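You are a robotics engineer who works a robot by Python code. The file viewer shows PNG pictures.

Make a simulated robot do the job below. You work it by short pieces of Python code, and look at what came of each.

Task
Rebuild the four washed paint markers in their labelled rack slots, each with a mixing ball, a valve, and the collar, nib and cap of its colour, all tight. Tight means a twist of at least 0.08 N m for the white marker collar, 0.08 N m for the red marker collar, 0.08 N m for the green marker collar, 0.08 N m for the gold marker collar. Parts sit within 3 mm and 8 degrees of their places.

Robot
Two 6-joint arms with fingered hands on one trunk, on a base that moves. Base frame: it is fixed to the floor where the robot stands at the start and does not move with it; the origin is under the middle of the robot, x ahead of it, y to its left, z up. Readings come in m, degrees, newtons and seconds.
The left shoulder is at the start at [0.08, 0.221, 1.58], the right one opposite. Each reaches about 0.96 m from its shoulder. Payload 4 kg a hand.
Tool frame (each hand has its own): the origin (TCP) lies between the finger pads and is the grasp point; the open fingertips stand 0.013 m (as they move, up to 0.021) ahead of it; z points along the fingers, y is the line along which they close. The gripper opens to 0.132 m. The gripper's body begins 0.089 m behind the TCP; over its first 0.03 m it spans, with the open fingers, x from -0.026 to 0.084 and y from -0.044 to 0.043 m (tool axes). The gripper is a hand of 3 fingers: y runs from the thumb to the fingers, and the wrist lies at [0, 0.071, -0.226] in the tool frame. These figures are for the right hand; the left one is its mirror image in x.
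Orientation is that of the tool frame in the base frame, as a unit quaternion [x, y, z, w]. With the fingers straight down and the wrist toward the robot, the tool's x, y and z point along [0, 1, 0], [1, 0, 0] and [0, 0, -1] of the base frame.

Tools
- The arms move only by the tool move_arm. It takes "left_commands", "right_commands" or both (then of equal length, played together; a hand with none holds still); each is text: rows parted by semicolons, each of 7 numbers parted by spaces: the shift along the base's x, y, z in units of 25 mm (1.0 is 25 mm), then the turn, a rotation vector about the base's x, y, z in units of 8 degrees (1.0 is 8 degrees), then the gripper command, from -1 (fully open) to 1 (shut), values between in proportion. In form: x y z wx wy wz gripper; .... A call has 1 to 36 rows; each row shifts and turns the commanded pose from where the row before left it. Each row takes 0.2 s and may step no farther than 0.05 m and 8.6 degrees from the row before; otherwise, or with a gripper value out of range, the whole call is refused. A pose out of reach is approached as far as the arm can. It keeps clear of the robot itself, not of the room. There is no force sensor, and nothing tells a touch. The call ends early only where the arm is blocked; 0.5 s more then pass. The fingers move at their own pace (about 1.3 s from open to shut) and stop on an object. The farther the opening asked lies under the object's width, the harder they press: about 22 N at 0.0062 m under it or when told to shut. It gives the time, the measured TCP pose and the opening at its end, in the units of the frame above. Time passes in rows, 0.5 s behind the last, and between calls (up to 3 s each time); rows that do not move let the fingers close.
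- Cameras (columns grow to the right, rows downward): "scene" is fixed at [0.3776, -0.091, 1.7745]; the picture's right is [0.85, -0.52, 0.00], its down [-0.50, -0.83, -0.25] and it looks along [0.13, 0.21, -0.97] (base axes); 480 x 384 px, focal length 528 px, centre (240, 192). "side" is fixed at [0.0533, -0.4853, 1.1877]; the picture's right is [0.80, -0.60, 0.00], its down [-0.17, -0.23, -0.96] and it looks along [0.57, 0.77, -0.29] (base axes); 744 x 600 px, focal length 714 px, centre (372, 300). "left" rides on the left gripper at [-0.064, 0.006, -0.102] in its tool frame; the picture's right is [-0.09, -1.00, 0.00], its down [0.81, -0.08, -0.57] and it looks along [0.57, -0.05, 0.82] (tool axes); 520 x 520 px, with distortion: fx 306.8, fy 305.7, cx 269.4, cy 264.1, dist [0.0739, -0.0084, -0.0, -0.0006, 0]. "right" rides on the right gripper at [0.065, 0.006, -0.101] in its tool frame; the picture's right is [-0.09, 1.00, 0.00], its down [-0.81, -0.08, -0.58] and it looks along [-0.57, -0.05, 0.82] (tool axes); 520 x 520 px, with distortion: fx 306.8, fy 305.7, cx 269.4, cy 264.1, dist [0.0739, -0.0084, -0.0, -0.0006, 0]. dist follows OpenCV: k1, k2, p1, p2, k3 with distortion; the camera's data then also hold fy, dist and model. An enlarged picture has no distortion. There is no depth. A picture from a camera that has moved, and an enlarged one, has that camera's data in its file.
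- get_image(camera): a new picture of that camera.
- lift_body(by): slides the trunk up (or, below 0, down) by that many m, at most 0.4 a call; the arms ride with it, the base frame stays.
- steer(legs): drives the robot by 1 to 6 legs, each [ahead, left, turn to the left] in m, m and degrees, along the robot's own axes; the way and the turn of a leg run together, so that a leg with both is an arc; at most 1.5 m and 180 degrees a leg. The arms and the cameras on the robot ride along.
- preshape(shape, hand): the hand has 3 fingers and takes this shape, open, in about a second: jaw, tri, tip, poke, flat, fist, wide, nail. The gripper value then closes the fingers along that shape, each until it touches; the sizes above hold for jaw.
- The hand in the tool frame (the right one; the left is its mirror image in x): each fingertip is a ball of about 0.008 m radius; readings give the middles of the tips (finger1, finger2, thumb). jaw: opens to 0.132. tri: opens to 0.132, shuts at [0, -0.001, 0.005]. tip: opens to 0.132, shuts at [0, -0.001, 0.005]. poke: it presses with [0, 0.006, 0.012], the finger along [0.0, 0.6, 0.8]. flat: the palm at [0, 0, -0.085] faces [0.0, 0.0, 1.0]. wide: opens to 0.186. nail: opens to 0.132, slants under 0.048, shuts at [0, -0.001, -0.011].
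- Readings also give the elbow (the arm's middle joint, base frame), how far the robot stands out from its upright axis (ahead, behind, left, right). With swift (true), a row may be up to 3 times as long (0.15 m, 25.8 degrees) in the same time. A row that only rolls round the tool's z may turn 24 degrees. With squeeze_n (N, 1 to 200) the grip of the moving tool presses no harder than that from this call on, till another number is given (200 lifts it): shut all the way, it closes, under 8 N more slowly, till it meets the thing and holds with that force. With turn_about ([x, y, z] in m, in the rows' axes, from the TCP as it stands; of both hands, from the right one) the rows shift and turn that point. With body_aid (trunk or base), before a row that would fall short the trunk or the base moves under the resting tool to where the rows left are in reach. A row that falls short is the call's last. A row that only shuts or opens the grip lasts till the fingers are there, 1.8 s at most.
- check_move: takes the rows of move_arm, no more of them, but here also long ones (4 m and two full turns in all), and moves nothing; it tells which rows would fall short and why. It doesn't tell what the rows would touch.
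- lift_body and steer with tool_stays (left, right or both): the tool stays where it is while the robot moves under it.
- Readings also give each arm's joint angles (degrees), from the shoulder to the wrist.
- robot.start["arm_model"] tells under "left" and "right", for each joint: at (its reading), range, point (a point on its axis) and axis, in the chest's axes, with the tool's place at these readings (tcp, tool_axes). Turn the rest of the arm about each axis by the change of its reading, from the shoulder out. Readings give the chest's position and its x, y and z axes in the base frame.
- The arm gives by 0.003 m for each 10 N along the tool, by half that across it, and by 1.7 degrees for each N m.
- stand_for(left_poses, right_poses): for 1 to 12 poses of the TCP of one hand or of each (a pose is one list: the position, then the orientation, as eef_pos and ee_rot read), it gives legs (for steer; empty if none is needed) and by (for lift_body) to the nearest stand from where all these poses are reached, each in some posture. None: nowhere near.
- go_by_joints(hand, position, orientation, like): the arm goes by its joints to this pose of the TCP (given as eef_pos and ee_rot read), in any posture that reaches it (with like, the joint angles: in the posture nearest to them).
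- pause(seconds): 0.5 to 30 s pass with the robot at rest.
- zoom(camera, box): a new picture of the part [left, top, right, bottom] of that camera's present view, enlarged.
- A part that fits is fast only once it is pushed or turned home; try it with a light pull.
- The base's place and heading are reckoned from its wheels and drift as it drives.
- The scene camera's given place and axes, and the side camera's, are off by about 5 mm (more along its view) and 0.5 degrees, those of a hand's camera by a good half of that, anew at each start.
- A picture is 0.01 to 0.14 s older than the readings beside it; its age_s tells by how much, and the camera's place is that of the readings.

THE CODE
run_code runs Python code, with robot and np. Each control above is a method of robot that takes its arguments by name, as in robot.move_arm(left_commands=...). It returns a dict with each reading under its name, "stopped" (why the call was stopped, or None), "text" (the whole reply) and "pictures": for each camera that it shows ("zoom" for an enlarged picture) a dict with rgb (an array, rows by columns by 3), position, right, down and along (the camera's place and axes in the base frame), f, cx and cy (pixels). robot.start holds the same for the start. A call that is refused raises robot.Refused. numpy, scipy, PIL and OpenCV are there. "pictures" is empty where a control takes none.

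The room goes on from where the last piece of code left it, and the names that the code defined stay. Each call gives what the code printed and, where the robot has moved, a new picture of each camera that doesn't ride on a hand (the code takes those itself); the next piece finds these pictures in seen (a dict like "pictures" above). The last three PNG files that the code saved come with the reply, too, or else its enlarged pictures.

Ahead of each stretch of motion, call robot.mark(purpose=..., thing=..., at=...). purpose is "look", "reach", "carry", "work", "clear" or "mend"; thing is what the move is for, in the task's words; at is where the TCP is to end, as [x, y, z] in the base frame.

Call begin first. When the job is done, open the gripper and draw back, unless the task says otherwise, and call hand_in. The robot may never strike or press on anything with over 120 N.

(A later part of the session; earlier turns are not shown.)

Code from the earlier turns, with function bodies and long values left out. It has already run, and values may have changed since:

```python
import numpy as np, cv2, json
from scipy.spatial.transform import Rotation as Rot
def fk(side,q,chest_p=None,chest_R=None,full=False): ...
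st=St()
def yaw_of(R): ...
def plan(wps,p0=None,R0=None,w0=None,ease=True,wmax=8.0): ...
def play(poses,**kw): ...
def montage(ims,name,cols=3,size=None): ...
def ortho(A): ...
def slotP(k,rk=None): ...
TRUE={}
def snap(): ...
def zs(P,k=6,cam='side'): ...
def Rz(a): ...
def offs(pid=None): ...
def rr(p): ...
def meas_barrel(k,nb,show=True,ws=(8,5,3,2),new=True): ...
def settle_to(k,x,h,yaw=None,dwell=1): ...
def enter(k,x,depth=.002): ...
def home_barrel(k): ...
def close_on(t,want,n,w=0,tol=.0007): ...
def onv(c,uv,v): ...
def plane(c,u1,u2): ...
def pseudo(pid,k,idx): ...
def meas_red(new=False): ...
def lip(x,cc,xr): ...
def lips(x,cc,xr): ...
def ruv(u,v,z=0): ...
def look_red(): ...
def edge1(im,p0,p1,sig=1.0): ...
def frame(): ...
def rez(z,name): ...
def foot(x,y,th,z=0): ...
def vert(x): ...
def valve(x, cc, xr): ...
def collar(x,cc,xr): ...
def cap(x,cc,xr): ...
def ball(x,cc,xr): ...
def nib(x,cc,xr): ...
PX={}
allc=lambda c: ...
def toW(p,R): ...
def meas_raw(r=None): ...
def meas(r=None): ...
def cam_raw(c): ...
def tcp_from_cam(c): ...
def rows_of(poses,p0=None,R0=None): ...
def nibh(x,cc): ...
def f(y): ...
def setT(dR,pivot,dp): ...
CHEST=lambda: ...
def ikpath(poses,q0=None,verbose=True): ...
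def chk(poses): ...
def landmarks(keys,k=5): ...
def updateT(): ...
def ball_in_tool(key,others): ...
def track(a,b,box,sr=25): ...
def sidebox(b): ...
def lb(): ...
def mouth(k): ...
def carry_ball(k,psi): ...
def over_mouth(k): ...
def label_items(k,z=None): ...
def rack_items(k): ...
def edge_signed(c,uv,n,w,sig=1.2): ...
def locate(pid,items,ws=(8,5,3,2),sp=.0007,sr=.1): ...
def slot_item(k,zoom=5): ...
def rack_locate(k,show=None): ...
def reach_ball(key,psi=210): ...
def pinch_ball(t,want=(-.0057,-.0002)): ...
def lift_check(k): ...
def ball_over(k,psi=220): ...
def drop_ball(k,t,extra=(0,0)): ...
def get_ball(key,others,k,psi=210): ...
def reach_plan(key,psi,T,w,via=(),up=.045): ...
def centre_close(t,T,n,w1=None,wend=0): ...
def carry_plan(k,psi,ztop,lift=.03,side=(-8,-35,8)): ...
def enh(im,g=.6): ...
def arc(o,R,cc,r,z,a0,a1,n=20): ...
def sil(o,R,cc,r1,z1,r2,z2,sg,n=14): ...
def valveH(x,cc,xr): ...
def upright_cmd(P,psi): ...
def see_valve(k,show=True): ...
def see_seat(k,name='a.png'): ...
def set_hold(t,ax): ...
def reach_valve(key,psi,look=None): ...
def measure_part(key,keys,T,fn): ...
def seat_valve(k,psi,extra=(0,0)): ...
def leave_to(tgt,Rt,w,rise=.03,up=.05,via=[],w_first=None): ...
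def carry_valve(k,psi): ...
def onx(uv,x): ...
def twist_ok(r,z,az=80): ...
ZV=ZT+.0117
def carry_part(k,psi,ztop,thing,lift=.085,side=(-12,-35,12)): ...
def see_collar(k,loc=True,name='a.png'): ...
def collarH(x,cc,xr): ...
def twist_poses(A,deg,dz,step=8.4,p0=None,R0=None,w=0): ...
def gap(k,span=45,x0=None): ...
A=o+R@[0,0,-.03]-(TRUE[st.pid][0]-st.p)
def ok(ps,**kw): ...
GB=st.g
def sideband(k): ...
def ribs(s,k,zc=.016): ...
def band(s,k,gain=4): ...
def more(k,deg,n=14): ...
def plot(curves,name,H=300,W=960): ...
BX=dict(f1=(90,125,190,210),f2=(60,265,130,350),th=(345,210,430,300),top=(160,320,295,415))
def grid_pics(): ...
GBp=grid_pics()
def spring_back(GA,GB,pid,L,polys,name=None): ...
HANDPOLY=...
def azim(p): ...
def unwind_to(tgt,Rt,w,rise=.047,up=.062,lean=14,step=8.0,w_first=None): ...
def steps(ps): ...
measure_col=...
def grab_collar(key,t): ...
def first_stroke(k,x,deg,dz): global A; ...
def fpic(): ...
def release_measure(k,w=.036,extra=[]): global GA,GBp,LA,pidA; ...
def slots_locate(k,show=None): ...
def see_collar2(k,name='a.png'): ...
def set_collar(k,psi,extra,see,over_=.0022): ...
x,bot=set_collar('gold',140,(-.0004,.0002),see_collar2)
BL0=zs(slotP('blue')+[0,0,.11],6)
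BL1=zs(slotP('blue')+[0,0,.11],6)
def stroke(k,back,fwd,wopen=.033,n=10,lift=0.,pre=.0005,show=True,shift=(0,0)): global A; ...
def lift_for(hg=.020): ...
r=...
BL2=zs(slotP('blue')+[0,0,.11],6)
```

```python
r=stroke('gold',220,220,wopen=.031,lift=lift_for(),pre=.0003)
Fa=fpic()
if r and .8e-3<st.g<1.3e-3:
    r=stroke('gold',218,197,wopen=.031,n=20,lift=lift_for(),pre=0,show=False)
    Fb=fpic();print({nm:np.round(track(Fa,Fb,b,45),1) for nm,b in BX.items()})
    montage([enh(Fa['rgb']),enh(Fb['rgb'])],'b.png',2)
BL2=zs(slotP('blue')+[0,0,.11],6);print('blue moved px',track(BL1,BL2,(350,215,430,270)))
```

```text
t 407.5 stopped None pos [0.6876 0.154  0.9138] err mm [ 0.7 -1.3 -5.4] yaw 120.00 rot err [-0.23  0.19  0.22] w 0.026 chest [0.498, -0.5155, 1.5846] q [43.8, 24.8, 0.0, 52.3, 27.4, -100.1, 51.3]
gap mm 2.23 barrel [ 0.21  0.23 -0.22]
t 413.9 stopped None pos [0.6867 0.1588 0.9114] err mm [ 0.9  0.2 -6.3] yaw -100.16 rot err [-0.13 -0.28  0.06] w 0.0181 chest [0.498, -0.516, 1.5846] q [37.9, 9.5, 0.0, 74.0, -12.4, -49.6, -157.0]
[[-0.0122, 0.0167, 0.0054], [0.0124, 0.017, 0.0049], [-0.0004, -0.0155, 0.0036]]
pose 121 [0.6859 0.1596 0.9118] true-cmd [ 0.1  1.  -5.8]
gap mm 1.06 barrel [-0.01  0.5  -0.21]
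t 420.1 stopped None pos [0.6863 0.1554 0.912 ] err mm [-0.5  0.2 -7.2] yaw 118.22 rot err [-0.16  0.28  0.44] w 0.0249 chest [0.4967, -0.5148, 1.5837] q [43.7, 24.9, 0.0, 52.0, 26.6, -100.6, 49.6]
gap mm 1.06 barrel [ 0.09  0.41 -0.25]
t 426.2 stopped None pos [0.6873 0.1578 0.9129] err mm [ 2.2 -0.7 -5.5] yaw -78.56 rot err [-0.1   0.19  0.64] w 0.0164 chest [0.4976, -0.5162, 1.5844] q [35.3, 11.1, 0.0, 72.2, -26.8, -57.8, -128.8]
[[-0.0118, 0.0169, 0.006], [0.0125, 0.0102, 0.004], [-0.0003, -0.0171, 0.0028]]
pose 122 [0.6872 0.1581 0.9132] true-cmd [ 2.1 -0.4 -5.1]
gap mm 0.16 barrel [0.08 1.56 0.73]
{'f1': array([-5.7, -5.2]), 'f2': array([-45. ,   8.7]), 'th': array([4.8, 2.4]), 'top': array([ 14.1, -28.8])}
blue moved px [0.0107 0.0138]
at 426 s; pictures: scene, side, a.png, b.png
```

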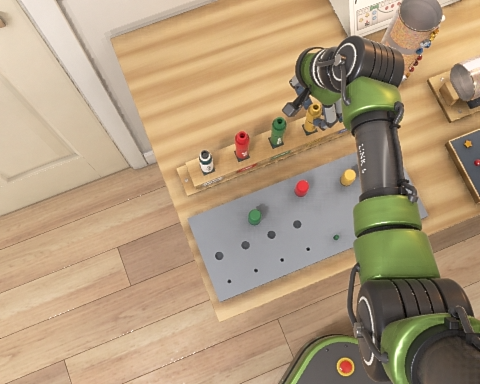

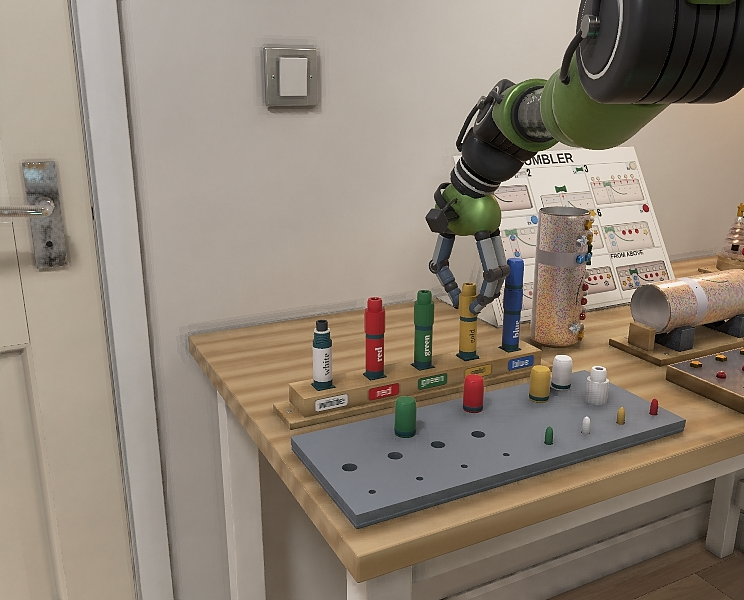

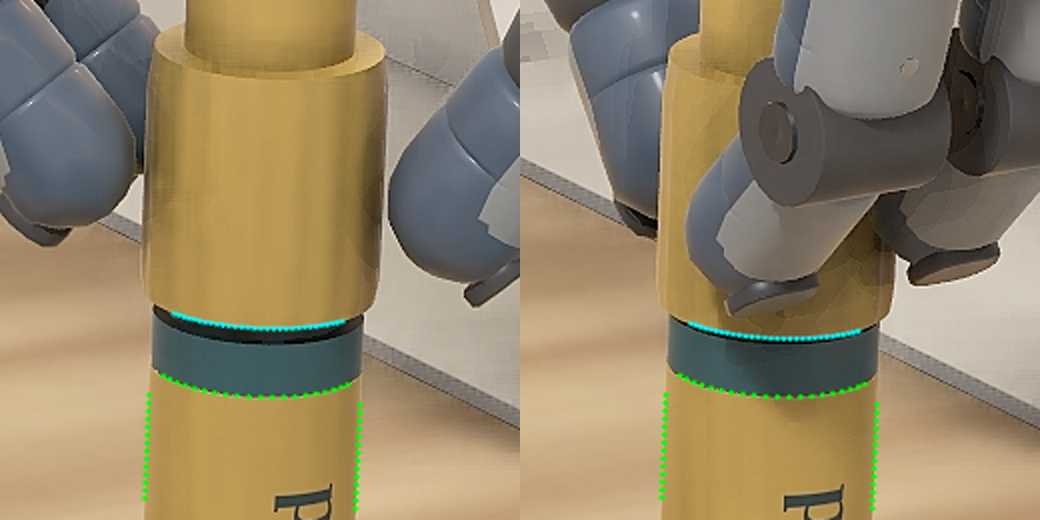

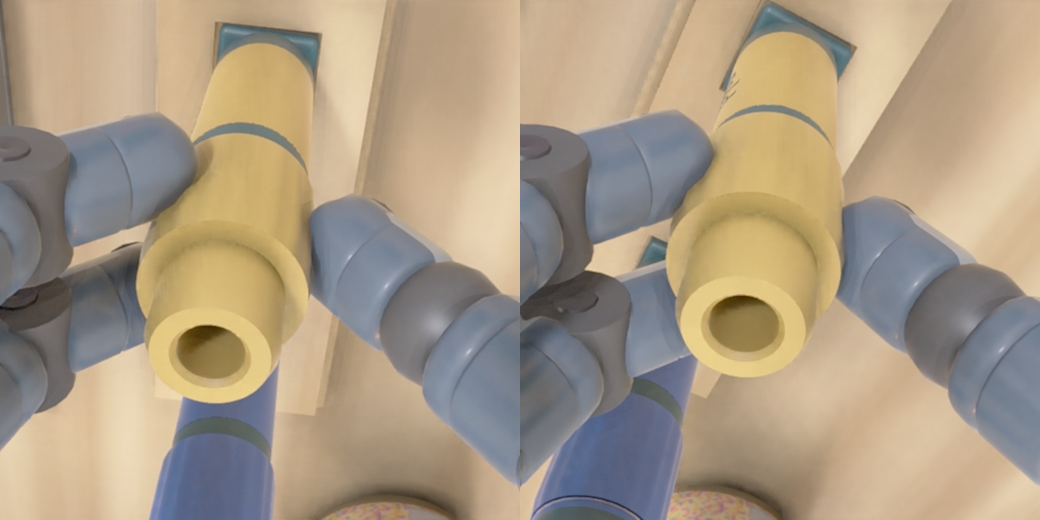

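```python
r=play(twist_poses(A,5,0.0005,step=6.5));print(r['left_fingertips'])
release_measure('gold',extra=[[(230,0),(520,0),(520,150),(230,150)],[(100,330),(250,330),(250,520),(100,520)]])
```

```text
t 427.0 stopped None pos [0.6862 0.1574 0.9121] err mm [ 0.9 -1.1 -5.8] yaw -83.63 rot err [-0.05  0.12  0.57] w 0.0163 chest [0.4972, -0.5161, 1.5844] q [35.8, 10.4, 0.0, 73.0, -24.1, -55.6, -134.9]
[[-0.0118, 0.0169, 0.006], [0.0124, 0.0091, 0.0032], [-0.0003, -0.0171, 0.0028]]
pose 123 [0.6863 0.1578 0.9125] true-cmd [ 1.  -0.6 -5.3]
t 429.5 stopped None pos [0.6856 0.1581 0.9124] err mm [ 0.3 -0.4 -5.5] yaw -83.85 rot err [-0.05  0.11  0.34] w 0.0357 chest [0.4973, -0.5153, 1.5836] q [35.9, 10.4, 0.0, 73.0, -24.0, -55.6, -135.2]
pose 124 [0.6856 0.1587 0.9119] true-cmd [ 0.3  0.2 -5.9]
gap mm 0.21 barrel [ 0.13  0.48 -0.12]
n 82 inl 60 shift mm [-1.53 -0.67 -0.38] turn deg [-0.109  0.038  0.062] sd [0.021 0.028 0.008]  => twist -0.036 N m
at 430 s; pictures: scene, side, b.png, a.png
```

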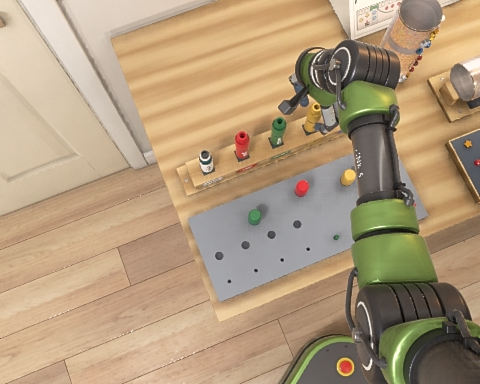

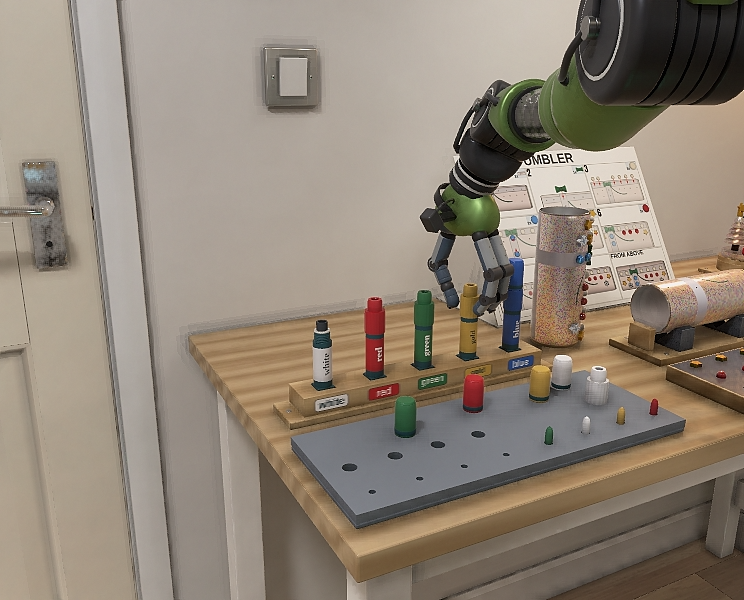

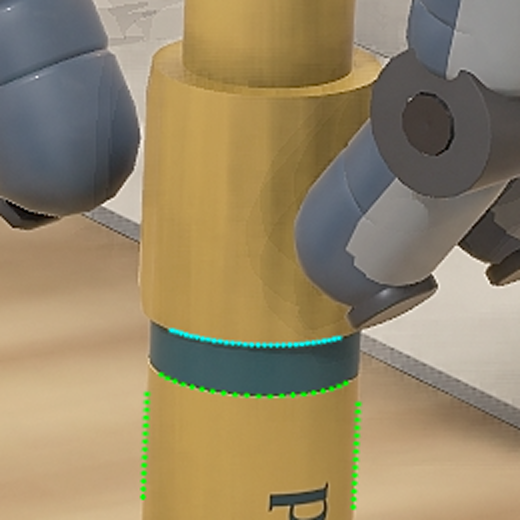

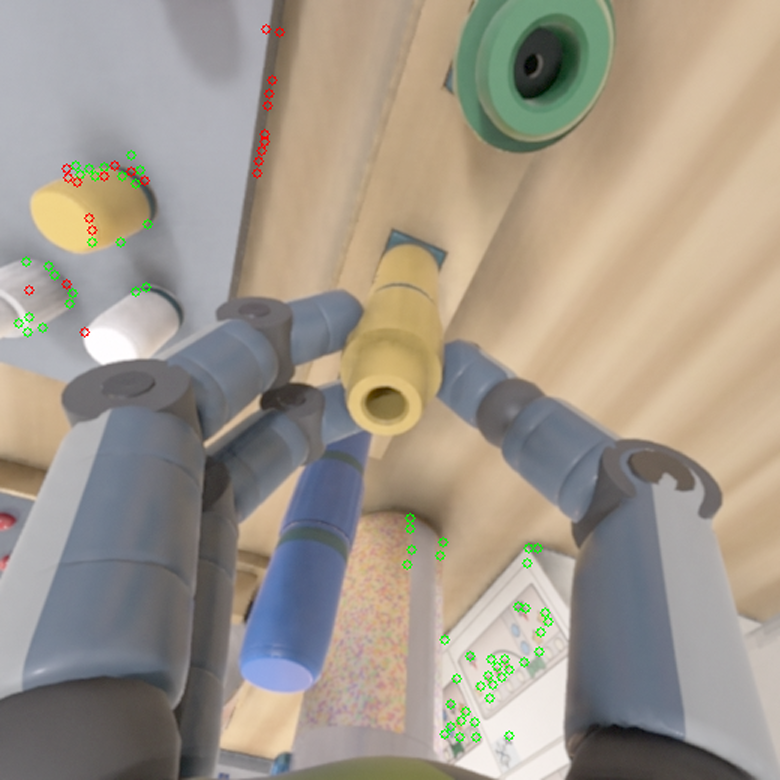

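```python
cp,cR=CHEST();cR=ortho(cR)
L=st.log
for i in range(1,len(L)):
    if L[i][2]>.03 and L[i-1][2]==0 and np.allclose(L[i][0],L[i-1][0]) and L[i][3]['clock']>200:
        a,b=L[i-1][3],L[i][3];pa,Ra=fk('left',np.array(a['left_joint angles']),cp,cR);pb,Rb=fk('left',np.array(b['left_joint angles']),cp,cR)
        print(a['clock'],'dq',np.round(np.array(b['left_joint angles'])-a['left_joint angles'],2),'FK shift',np.round((pb-pa)*1e3,2),'turn',np.round(np.degrees(Rot.from_matrix(Rb@Ra.T).as_rotvec()),2),'base',np.round(np.array(b['robot x, y, heading'])-a['robot x, y, heading'],4),'chest yaw',np.round(np.degrees(np.array(b['chest axes'])[0]-np.array(a['chest axes'])[0]),2))
print(L[-1][3]['left_joint angles'],L[-1][3]['left_ee_rot'],L[-1][3]['left_eef_pos'])
```

```text
273.3 dq [ 0.1 -0.1  0.   0.   0.3  0.3 -0.5] FK shift [-0.28 -0.45 -0.73] turn [ 0.01 -0.06 -0.38] base [0. 0. 0.] chest yaw [0.   0.   0.01]
344.7 dq [ 0.  -0.1  0.   0.   0.2  0.2 -0.3] FK shift [ 0.24 -0.97 -0.86] turn [-0.1  -0.06 -0.32] base [-0.0001 -0.0001  0.    ] chest yaw [-0.01  0.01 -0.01]
351.7 dq [ 0.1  0.   0.  -0.1  0.4  0.2 -0.7] FK shift [-0.27 -0.18 -0.66] turn [-0.08  0.   -0.48] base [ 0.     -0.0001  0.    ] chest yaw [-0.01  0.01  0.02]
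427.0 dq [ 0.1  0.   0.   0.   0.1  0.  -0.3] FK shift [-0.9   0.12 -0.06] turn [-0.07  0.09 -0.13] base [ 0.     -0.0001  0.    ] chest yaw [0.   0.   0.02]
[35.9, 10.4, 0.0, 73.0, -24.0, -55.6, -135.2] [0.998, 0.053, 0.005, 0.039] [0.6912, 0.1526, 0.9118]
at 430 s; pictures: none, as the robot has not moved
```

```python
G0=GBp;pid0=st.pid
robot.mark(purpose='work',thing='gold collar',at=rr(st.p))
ps=twist_poses(A,-36,0,w=.03);ps+=[(ps[-1][0],ps[-1][1],0)]
r=play(ps,squeeze_n=22);Fa=fpic();print(r['left_fingertips'])
r=play(twist_poses(A,36,0,step=6.5));snap();g=gap('gold');print(r['left_fingertips'])
Fb=fpic();print({nm:np.round(track(Fa,Fb,b,45),1) for nm,b in BX.items()})
G1=grid_pics();EX=[[(230,0),(520,0),(520,150),(230,150)],[(100,330),(250,330),(250,520),(100,520)]]
spring_back(G1,G0,st.pid,st.L,HANDPOLY+EX)
montage([enh(Fa['rgb']),enh(Fb['rgb']),g],'a.png',2)
```

```text
t 432.1 stopped None pos [0.6846 0.1572 0.9124] err mm [ 0.3 -0.7 -5.5] yaw -48.06 rot err [-0.27 -0.28  0.15] w 0.019 chest [0.4974, -0.5152, 1.5836] q [33.7, 14.7, 0.0, 67.3, -35.1, -73.6, -98.4]
[[-0.0116, 0.0172, 0.0051], [0.0123, 0.0181, 0.005], [0.0001, -0.0152, 0.0027]]
t 434.1 stopped None pos [0.6865 0.1586 0.9131] err mm [ 1.2  0.1 -4.8] yaw -83.39 rot err [-0.4   0.11  0.81] w 0.0177 chest [0.4977, -0.515, 1.5836] q [35.9, 10.7, 0.0, 72.7, -24.0, -55.8, -134.8]
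pose 125 [0.6862 0.1591 0.9127] true-cmd [ 0.9  0.6 -5.1]
gap mm 0.11 barrel [-0.1   0.45 -0.49]
[[-0.0117, 0.0191, 0.0048], [0.0119, 0.0129, 0.0038], [0.0001, -0.0152, 0.0027]]
{'f1': array([-13.2,  -7.2]), 'f2': array([4.3, 3.9]), 'th': array([-0.6, -1.3]), 'top': array([  5.7, -24.4])}
n 86 inl 59 shift mm [-1.42 -0.81  0.21] turn deg [ 0.211  0.057 -0.398] sd [0.019 0.026 0.008]  => twist 0.234 N m
at 434 s; pictures: scene, side, a.png
```

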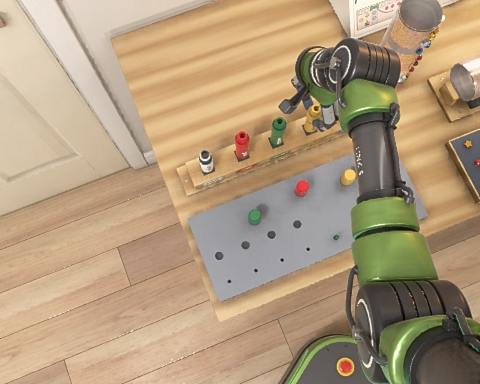

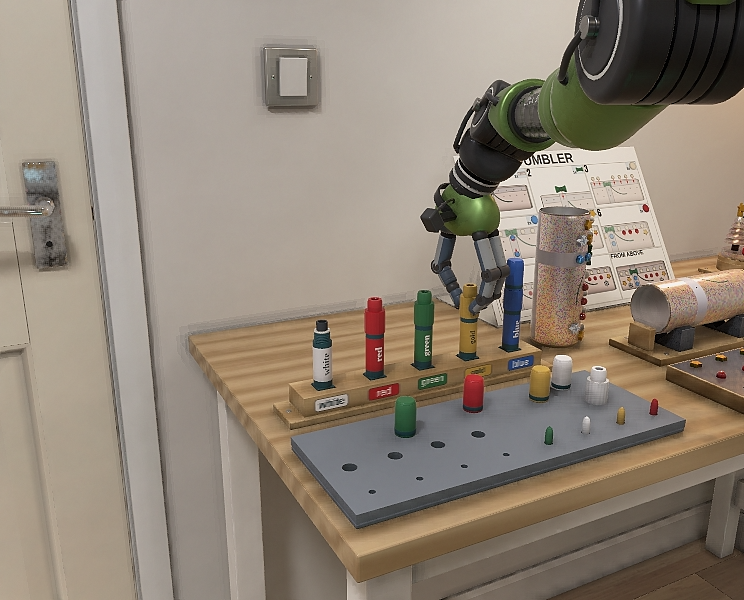

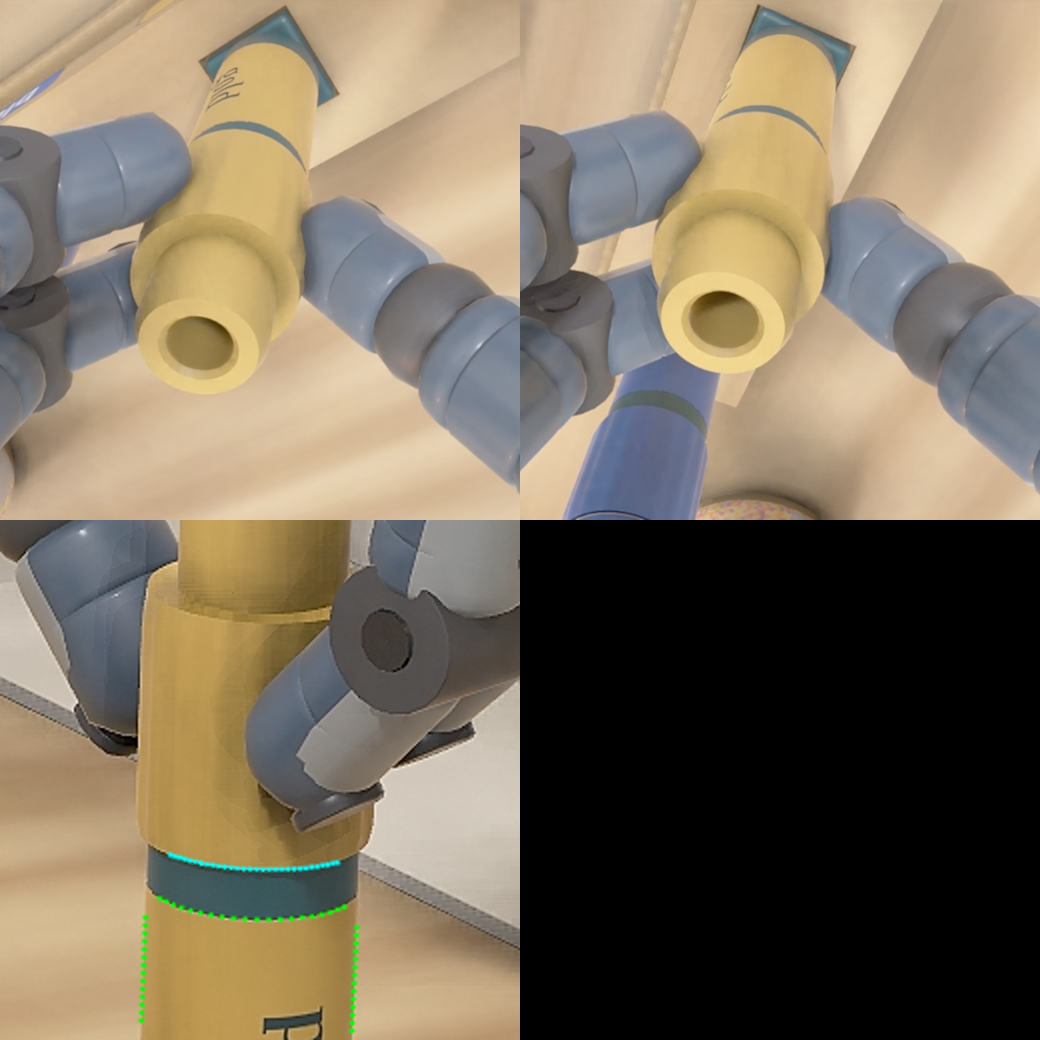

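```python
r=play(twist_poses(A,4,0,step=6.5));print(r['left_fingertips'],r['left_joint angles'])
release_measure('gold',extra=EX);print(st.last['left_joint angles'])
```

```text
t 435.0 stopped None pos [0.6869 0.1583 0.9144] err mm [ 1.5 -0.2 -3.5] yaw -87.64 rot err [-0.02 -0.03  0.56] w 0.0174 chest [0.4971, -0.5159, 1.584] q [36.3, 10.0, 0.0, 73.6, -21.5, -54.1, -140.2]
[[-0.0117, 0.0191, 0.0048], [0.0112, 0.0113, 0.003], [-0.0002, -0.0149, 0.0027]] [36.3, 10.0, 0.0, 73.6, -21.5, -54.1, -140.2]
pose 126 [0.6863 0.1582 0.9133] true-cmd [ 0.9 -0.3 -4.5]
t 436.4 stopped None pos [0.6854 0.159  0.9132] err mm [-0.   0.5 -4.7] yaw -87.87 rot err [-0.25  0.07  0.33] w 0.0367 chest [0.4972, -0.5149, 1.5839] q [36.4, 10.1, 0.0, 73.4, -21.3, -54.0, -140.5]
pose 127 [0.6849 0.1591 0.9132] true-cmd [-0.4  0.6 -4.6]
gap mm 0.19 barrel [ 0.26  0.36 -0.15]
n 51 inl 39 shift mm [-0.74 -0.08  0.32] turn deg [ 0.096  0.121 -0.145] sd [0.022 0.032 0.01 ]  => twist 0.086 N m
[36.4, 10.1, 0.0, 73.4, -21.3, -54.0, -140.5]
at 436 s; pictures: scene, side, b.png, a.png
```

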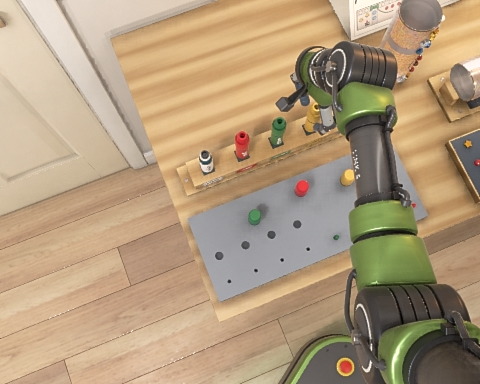

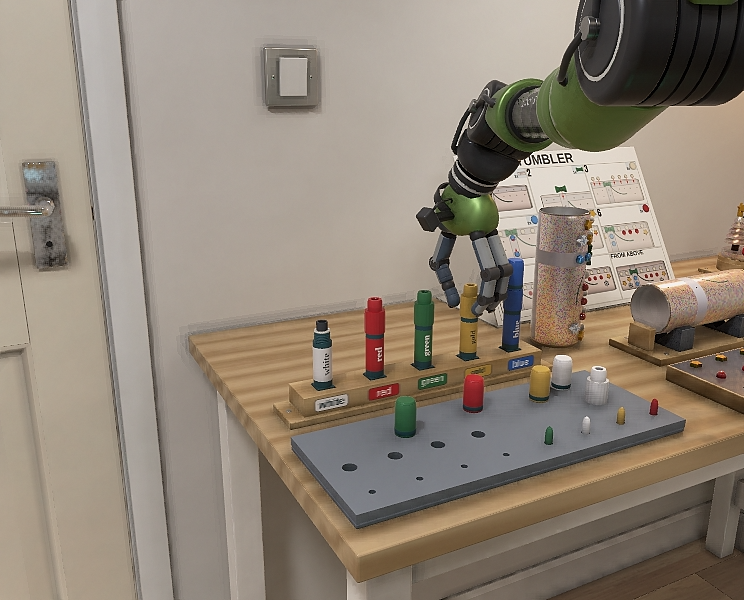

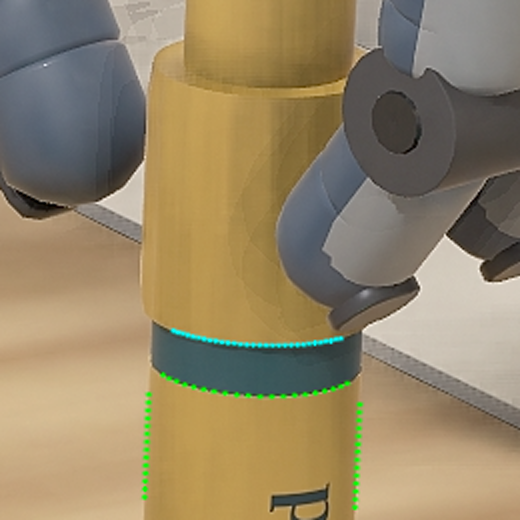

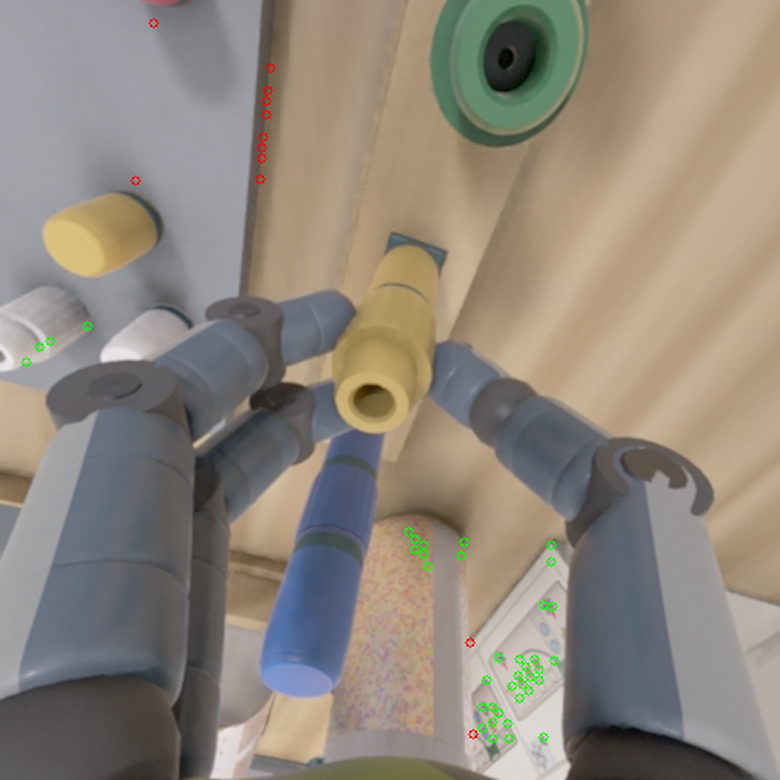

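```python
from scipy.interpolate import PchipInterpolator
def unwind_to(tgt,Rt,w,rise=.047,up=.062,lean=14,step=8.0,d0=None,tk=(0,.11,.27,.6,.9,1)):
    p0,R0=st.p.copy(),st.R.copy();tot=(yaw_of(Rt)-yaw_of(R0))%360
    d=(tgt-p0)[:2];d/=np.linalg.norm(d);d1=d if d0 is None else np.array(d0);a=p0+[0,0,rise];e=tgt+[0,0,up]
    N=int(np.ceil(tot/step))+1;sp=np.ones(N);sp[0]=.5;sp[-1]=.6;f=np.cumsum(sp)/sp.sum()
    a2=a+np.r_[d1*.045,.002];K=np.array([p0,a,a2,(a2+e)/2+[0,0,.004],e+[0,0,.012],e])
    C=PchipInterpolator(np.array(tk),K);res=Rot.from_matrix(Rz(-tot)@Rt@R0.T).as_rotvec();out=[]
    sm=lambda v:np.clip(v,0,1)**2*(3-2*np.clip(v,0,1))
    for u in f:
        p=C(u);R=Rz(tot*u)@Rot.from_rotvec(res*u).as_matrix()@R0;az=azim(p);rel=(yaw_of(R)-az+180)%360-180
        L=lean*np.cos(np.clip(rel/125,-1,1)*np.pi/2)**2*sm((u-.1)/.15)*sm((1-u)/.15);ax=np.array([np.sin(np.radians(az)),-np.cos(np.radians(az)),0])
        out.append((p,Rot.from_rotvec(ax*np.radians(L)).as_matrix()@R,st.w+(w-st.w)*u))
    dn=plan([dict(p=tgt+[0,0,.01],v=.02),dict(p=tgt,v=.008)],p0=e,R0=Rt,w0=w)
    return out,dn+[dn[-1]]
CT=np.array([0,.0028,-.023]);CAX=np.array([0,.055,-1.])
set_hold(CT,CAX);st.off=np.array([.0005,-.0008,-.0048]);tgt,Rt=upright_cmd(PX['colwhite'][:3],198)
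for lean in(10,14,18):
    a,b=unwind_to(tgt,Rt,.034,lean=lean,step=8.2,rise=.052,d0=(-.1,-1));print(lean,len(a),steps(a+b));Q=ikpath(a+b)
for p,R,w in a[::2]: print(np.round(p+st.off,3),np.round(R[:,2],2),round(yaw_of(R)),'to blue',round(np.linalg.norm(p[:2]-slotP('blue')[:2]),3))
```

```text
10 36 (np.float64(8.236188265685676), np.float64(0.01925000051923076))
ik err 0.0528 min [  25.   -6.    0.   76.  -36. -115. -137.] max [ 36.  13.   0.  90.  37. -43. 140.] dq [1. 1. 0. 4. 5. 6. 9.]
14 36 (np.float64(8.319119612525911), np.float64(0.01925000051923076))
ik err 0.0000 min [  25.   -6.    0.   76.  -36. -115. -137.] max [ 36.  13.   0.  90.  37. -43. 140.] dq [1. 1. 0. 4. 5. 6. 9.]
18 36 (np.float64(8.42815652457274), np.float64(0.01925000051923076))
ik err 0.0000 min [  25.   -6.    0.   76.  -36. -111. -137.] max [ 36.  13.   0.  90.  37. -43. 140.] dq [1. 2. 0. 4. 5. 6. 9.]
[0.686 0.158 0.923] [ 0.02 -0.08 -1.  ] -84 to blue 0.071
[0.686 0.158 0.956] [ 0.04 -0.07 -1.  ] -68 to blue 0.071
[0.686 0.157 0.965] [ 0.05 -0.05 -1.  ] -52 to blue 0.071
[0.684 0.141 0.966] [ 0.07 -0.02 -1.  ] -35 to blue 0.072
[0.682 0.121 0.967] [ 0.11  0.06 -0.99] -19 to blue 0.077
[0.682 0.106 0.967] [ 0.14  0.13 -0.98] -3 to blue 0.083
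[0.685 0.095 0.963] [ 0.17  0.21 -0.96] 13 to blue 0.086
[0.691 0.085 0.958] [ 0.2   0.27 -0.94] 30 to blue 0.088
[0.697 0.075 0.951] [ 0.21  0.3  -0.93] 46 to blue 0.09
[0.705 0.065 0.944] [ 0.2   0.31 -0.93] 63 to blue 0.093
[0.711 0.055 0.937] [ 0.17  0.29 -0.94] 79 to blue 0.099
[0.718 0.043 0.932] [ 0.13  0.24 -0.96] 95 to blue 0.107
[0.725 0.028 0.927] [ 0.08  0.18 -0.98] 112 to blue 0.119
[0.733 0.013 0.922] [ 0.02  0.11 -0.99] 128 to blue 0.132
[0.74  0.001 0.917] [-0.02  0.06 -1.  ] 144 to blue 0.143
[ 0.744 -0.007  0.912] [-0.05  0.02 -1.  ] 160 to blue 0.151
[ 0.745 -0.008  0.906] [-0.05  0.   -1.  ] 177 to blue 0.152
[ 0.745 -0.008  0.899] [-0.05 -0.01 -1.  ] -167 to blue 0.152
at 436 s; pictures: none, as the robot has not moved
```

```python
a,b=unwind_to(tgt,Rt,.034,lean=17,step=8.2,rise=.052,d0=(-.1,-1))
if ok(a):
    robot.mark(purpose='reach',thing='white collar',at=rr(tgt));r=play(a+b)
    t=measure_col('colwhite',['capwhite'],CT)
    BL2=zs(slotP('blue')+[0,0,.11],6);print('blue moved px',track(BL1,BL2,(350,215,430,270)))
```

```text
t 444.0 stopped None pos [ 0.7451 -0.01    0.8972] err mm [ 0.8 -2.3 -4.3] yaw -162.28 rot err [-0.33 -0.06 -0.06] w 0.035 chest [0.4966, -0.5165, 1.5844] q [24.7, -6.1, 0.0, 88.9, 23.4, -52.5, 139.5]
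t 445.3 stopped None pos [ 0.7448 -0.0088  0.8354] err mm [ 0.5 -1.1 -4.1] yaw -162.28 rot err [-0.24 -0.13 -0.06] w 0.035 chest [0.4967, -0.5164, 1.5844] q [24.8, -3.0, 0.0, 75.1, 27.7, -42.9, 132.9]
pose 128 [ 0.7442 -0.0086  0.8353] true-cmd [-0.1 -0.9 -4.2]
locate 128 [ 0.09 -0.02 -0.04] [ 0.02 -0.04 -0.09] med 0.53 inl 0.69 n 144 true-cmd [ 0.02 -0.95 -4.2 ] [-0.23 -0.01 -0.1 ]
colwhite in tool mm [  0.07   2.25 -22.43] want [  0.    2.8 -23. ] tips [[-0.0124, 0.0253, 0.0046], [0.0122, 0.0246, 0.0054], [-0.0002, -0.0267, 0.0034]]
blue moved px [0.0022 0.0178]
at 445 s; pictures: scene, side, a.png
```

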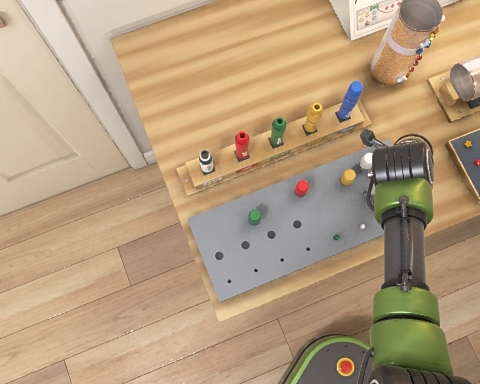

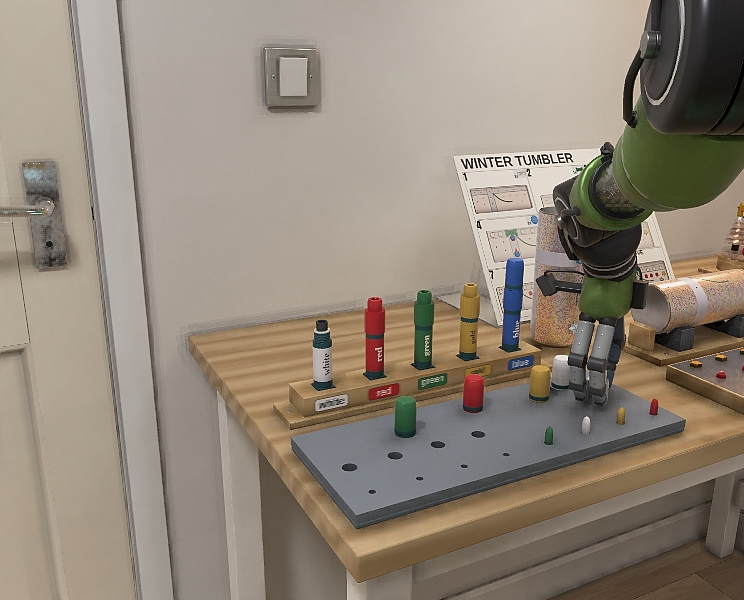

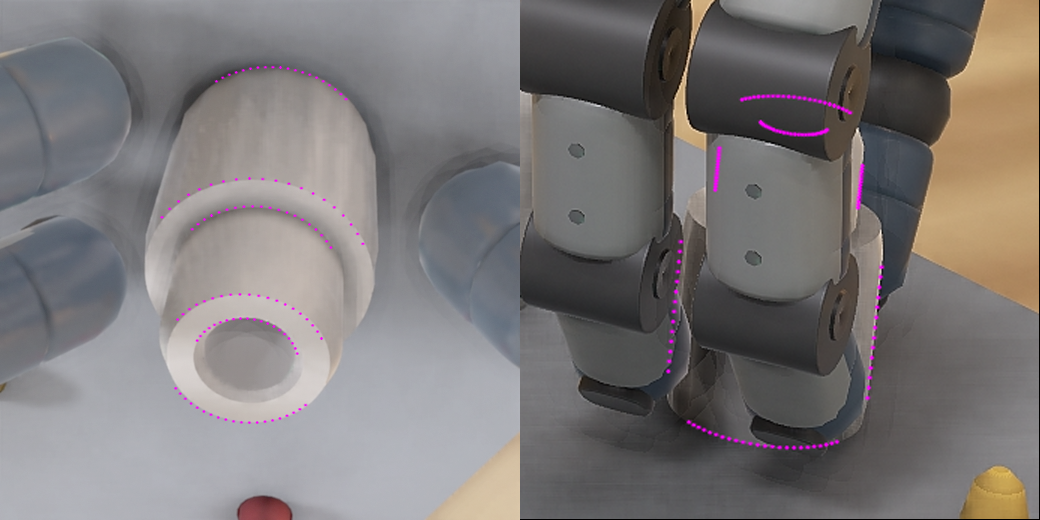

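```python
grab_collar('colwhite',t)
st.off=np.array([.0003,-.0008,-.004])
r=carry_part('white',244,ZV+.003+.042,'white collar',side=(12,-38,12),lift=.09)
if r: x,bot=see_collar('white')
```

```text
shift [ 0.52  0.1  -0.6 ]
t 447.1 stopped None pos [ 0.7467 -0.0086  0.8357] err mm [ 1.9 -1.  -3.2] yaw -162.28 rot err [-0.24 -0.13 -0.06] w 0.019 chest [0.4967, -0.5163, 1.5843] q [24.7, -2.7, 0.0, 74.6, 27.8, -42.6, 133.0]
[[-0.0119, 0.0157, 0.0046], [0.0121, 0.0153, 0.005], [-0.0003, -0.0175, 0.0035]]
pose 129 [ 0.7461 -0.0082  0.835 ] true-cmd [ 1.3 -0.6 -3.9]
    left n 115 / 120 med 0.26 inl 0.72
[  0.84   2.27 -22.77] [-0.     0.056 -0.998]
t 451.0 stopped None pos [0.4788 0.1919 0.938 ] err mm [-0.  -0.4 -3.9] yaw -115.95 rot err [-0.11  0.04  0.26] w 0.0179 chest [0.4966, -0.5152, 1.5837] q [68.1, 5.9, 0.0, 82.7, 20.2, -56.8, 145.3]
[[-0.0124, 0.0147, 0.005], [0.0121, 0.0153, 0.005], [-0.0003, -0.0175, 0.0035]]
pose 130 [0.4787 0.1917 0.9377] true-cmd [-0.2 -0.6 -4.2]
locate 130 [ 0.56 -0.91  0.14] [-0.03 -0.02  0.01] med 0.13 inl 1.00 n 52 true-cmd [ 0.37 -1.5  -4.04] [-0.32 -0.03  0.31]
    left n 115 / 120 med 0.23 inl 0.93
    side n 29 / 30 med 0.52 inl 0.93
collar [0.4794 0.1897 0.9616 0.1771 0.5113] bottom-mouth mm [-0.48 -0.36 15.55] ht [  0.67   2.26 -23.65] [ 0.012  0.057 -0.998]
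at 451 s; pictures: scene, side, a.png
```

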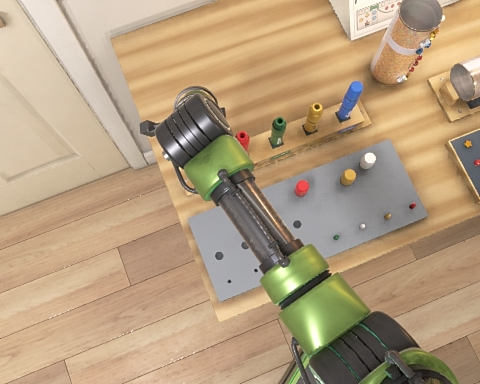

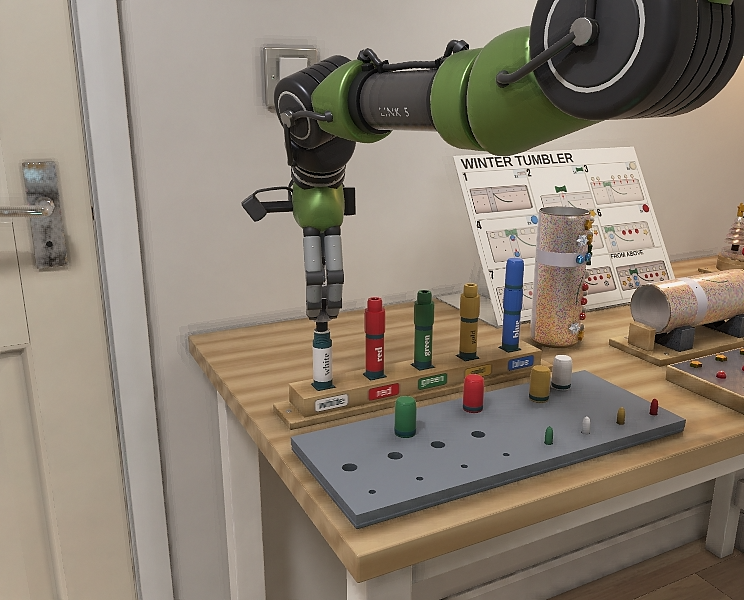

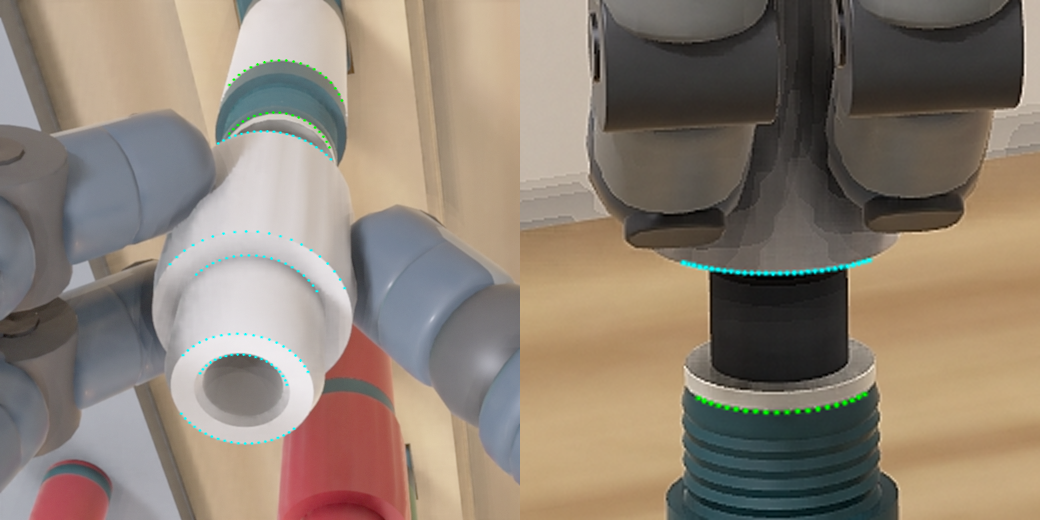

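```python
x,bot=set_collar('white',244,(0,0),see_collar)
```

```text
shift [ 0.32  0.42 -0.  ]
t 453.0 stopped None pos [0.4794 0.1923 0.9164] err mm [ 0.2 -0.4 -1.9] yaw -115.95 rot err [-0.29  0.04  0.36] w 0.018 chest [0.4968, -0.5156, 1.5837] q [68.3, 6.9, 0.0, 77.7, 21.6, -53.5, 143.5]
[[-0.0124, 0.0147, 0.005], [0.0121, 0.0153, 0.005], [-0.0003, -0.0175, 0.0035]]
pose 131 [0.4785 0.1925 0.9158] true-cmd [-0.7 -0.2 -2.5]
locate 131 [ 0.68 -0.56  0.19] [-0.02 -0.02  0.01] med 0.12 inl 1.00 n 52 true-cmd [ 0.03 -0.74 -2.29] [-0.34  0.09  0.35]
    left n 115 / 120 med 0.23 inl 0.92
    side n 30 / 30 med 0.25 inl 1.00
collar [ 0.4791  0.1912  0.9403 -0.235  -0.0329] bottom-mouth mm [-0.39  0.78 -5.71] ht [  0.48   2.19 -24.29] [ 0.008  0.055 -0.998]
at 453 s; pictures: scene, side, a.png
```

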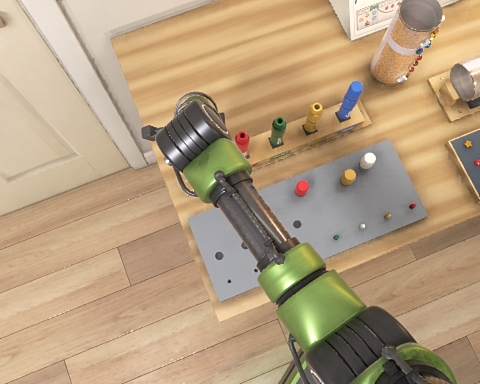

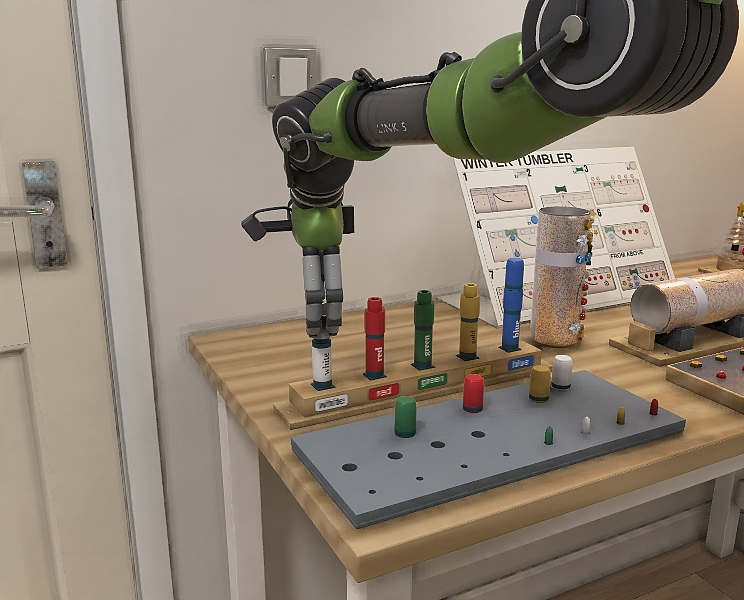

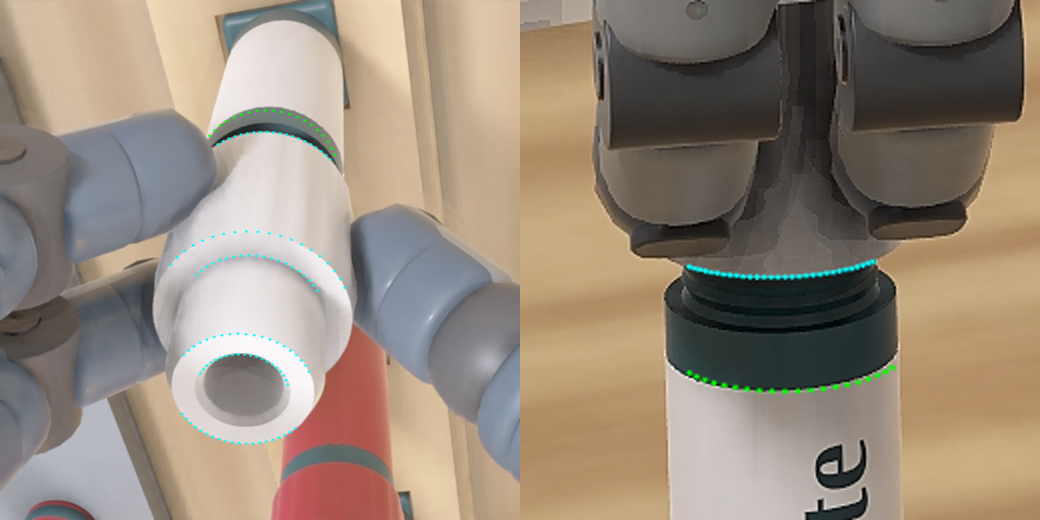

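```python
first_stroke('white',x,298,.0012)
if 4.2e-3<st.g<4.9e-3:
    r=stroke('white',290,290,lift=.001,pre=.0003,shift=(.0002,-.0005))
    if r and 2.6e-3<st.g<3.3e-3: r=stroke('white',285,290,lift=lift_for(.019),pre=.0003)
```

```text
gap mm 6.24 barrel [-0.73  0.51  0.03]
ik err 0.0000 min [  57.    8.    0.   49.  -37. -113. -129.] max [ 71.  27.   0.  77.  37. -57. 136.] dq [ 1.  2.  0.  2.  5.  5. 10.]
36 (np.float64(8.394366197183139), np.float64(0.0001392515631415682))
t 460.6 stopped None pos [0.4777 0.1926 0.9141] err mm [-0.6  0.3 -3. ] yaw -53.79 rot err [-0.25 -0.25  0.52] w 0.0191 chest [0.4968, -0.5151, 1.5836] q [60.2, 7.5, 0.0, 76.7, -27.3, -57.7, -129.0]
[[-0.0121, 0.0162, 0.005], [0.0121, 0.0153, 0.005], [-0.0003, -0.0175, 0.0035]]
pose 132 [0.4775 0.1926 0.914 ] true-cmd [-0.8  0.2 -3. ]
gap mm 4.59 barrel [-0.06 -0.06 -0.1 ]
t 468.4 stopped None pos [0.4796 0.193  0.9153] err mm [ 0.1  0.8 -2.8] yaw -123.54 rot err [-0.36 -0.13  0.77] w 0.029 chest [0.4967, -0.5149, 1.5836] q [69.1, 7.6, 0.0, 76.6, 26.5, -56.6, 133.8]
gap mm 4.58 barrel [-0.27  0.06 -0.03]
t 476.9 stopped None pos [0.4793 0.1918 0.9129] err mm [ 0.8 -0.  -3.3] yaw -53.57 rot err [-0.43 -0.06  0.73] w 0.0175 chest [0.4968, -0.5149, 1.5836] q [60.0, 7.7, 0.0, 76.2, -27.8, -57.8, -128.5]
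[[-0.0121, 0.0157, 0.0046], [0.0116, 0.0166, 0.0055], [0.0, -0.0174, 0.0042]]
pose 133 [0.4794 0.1919 0.9128] true-cmd [ 0.9  0.1 -3.3]
gap mm 3.01 barrel [ 1.38 -0.16 -0.07]
t 484.7 stopped None pos [0.4805 0.1909 0.9133] err mm [ 0.9 -1.2 -4.4] yaw -128.73 rot err [-0.13 -0.09  0.59] w 0.0271 chest [0.4968, -0.5151, 1.5836] q [69.5, 8.1, 0.0, 75.6, 29.2, -58.7, 127.6]
gap mm 2.97 barrel [-0.15 -0.28 -0.12]
t 493.2 stopped None pos [0.48   0.1906 0.9105] err mm [ 1.5 -1.3 -5.2] yaw -58.94 rot err [-0.1   0.28  0.36] w 0.02 chest [0.4967, -0.5152, 1.5837] q [60.5, 7.1, 0.0, 76.5, -25.3, -54.8, -134.4]
[[-0.0117, 0.0158, 0.0039], [0.0124, 0.0162, 0.0042], [0.0004, -0.0168, 0.0033]]
pose 134 [0.4793 0.1911 0.9109] true-cmd [ 0.8 -0.8 -4.8]
gap mm 1.44 barrel [ 1.03 -0.29 -0.28]
at 493 s; pictures: scene, side, a.png
```

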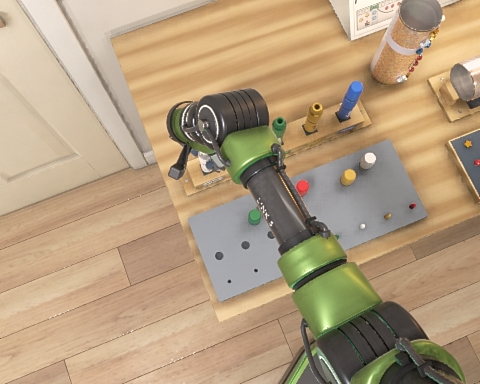

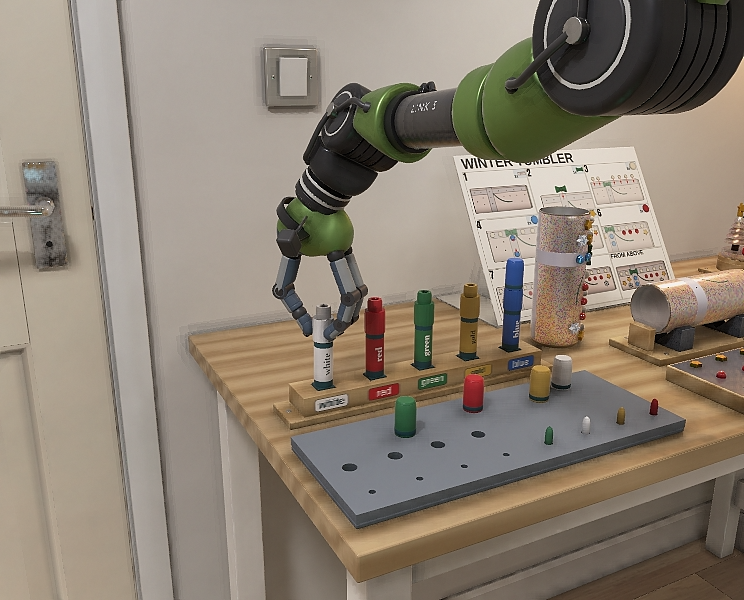

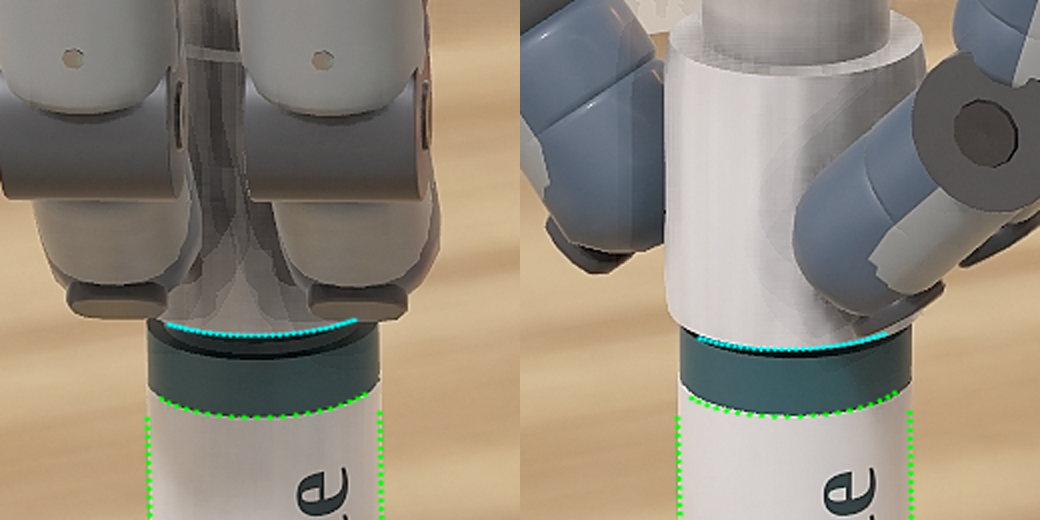

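```python
Fa=fpic()
r=stroke('white',272,268,n=22,lift=lift_for(.0195),pre=0,show=False)
Fb=fpic();print({nm:np.round(track(Fa,Fb,b,45),1) for nm,b in BX.items()})
montage([enh(Fa['rgb']),enh(Fb['rgb'])],'b.png',2)
```

```text
t 500.6 stopped None pos [0.4795 0.1923 0.9118] err mm [-0.3  0.3 -6.3] yaw -146.81 rot err [-0.4   0.19  0.5 ] w 0.0295 chest [0.4967, -0.5148, 1.5836] q [71.0, 10.9, 0.0, 71.9, 35.3, -68.4, 108.9]
gap mm -1.95 barrel [-5.84 -8.78  3.84]
t 508.6 stopped None pos [0.4799 0.193  0.9128] err mm [ 1.4  1.2 -4.1] yaw -54.88 rot err [0.03 0.06 0.43] w 0.015 chest [0.498, -0.5155, 1.5838] q [60.1, 7.5, 0.0, 76.4, -27.4, -56.8, -129.6]
[[-0.0122, 0.0185, 0.0061], [0.0119, 0.0034, 0.0013], [0.0003, -0.015, 0.0021]]
pose 135 [0.4796 0.1935 0.9124] true-cmd [ 1.1  1.6 -4.5]
gap mm -0.02 barrel [-1.27  0.06  0.41]
{'f1': array([-38.6,  -0.8]), 'f2': array([45, 45]), 'th': array([-13.8,  -1.4]), 'top': array([20., 45.])}
at 509 s; pictures: scene, side, b.png
```

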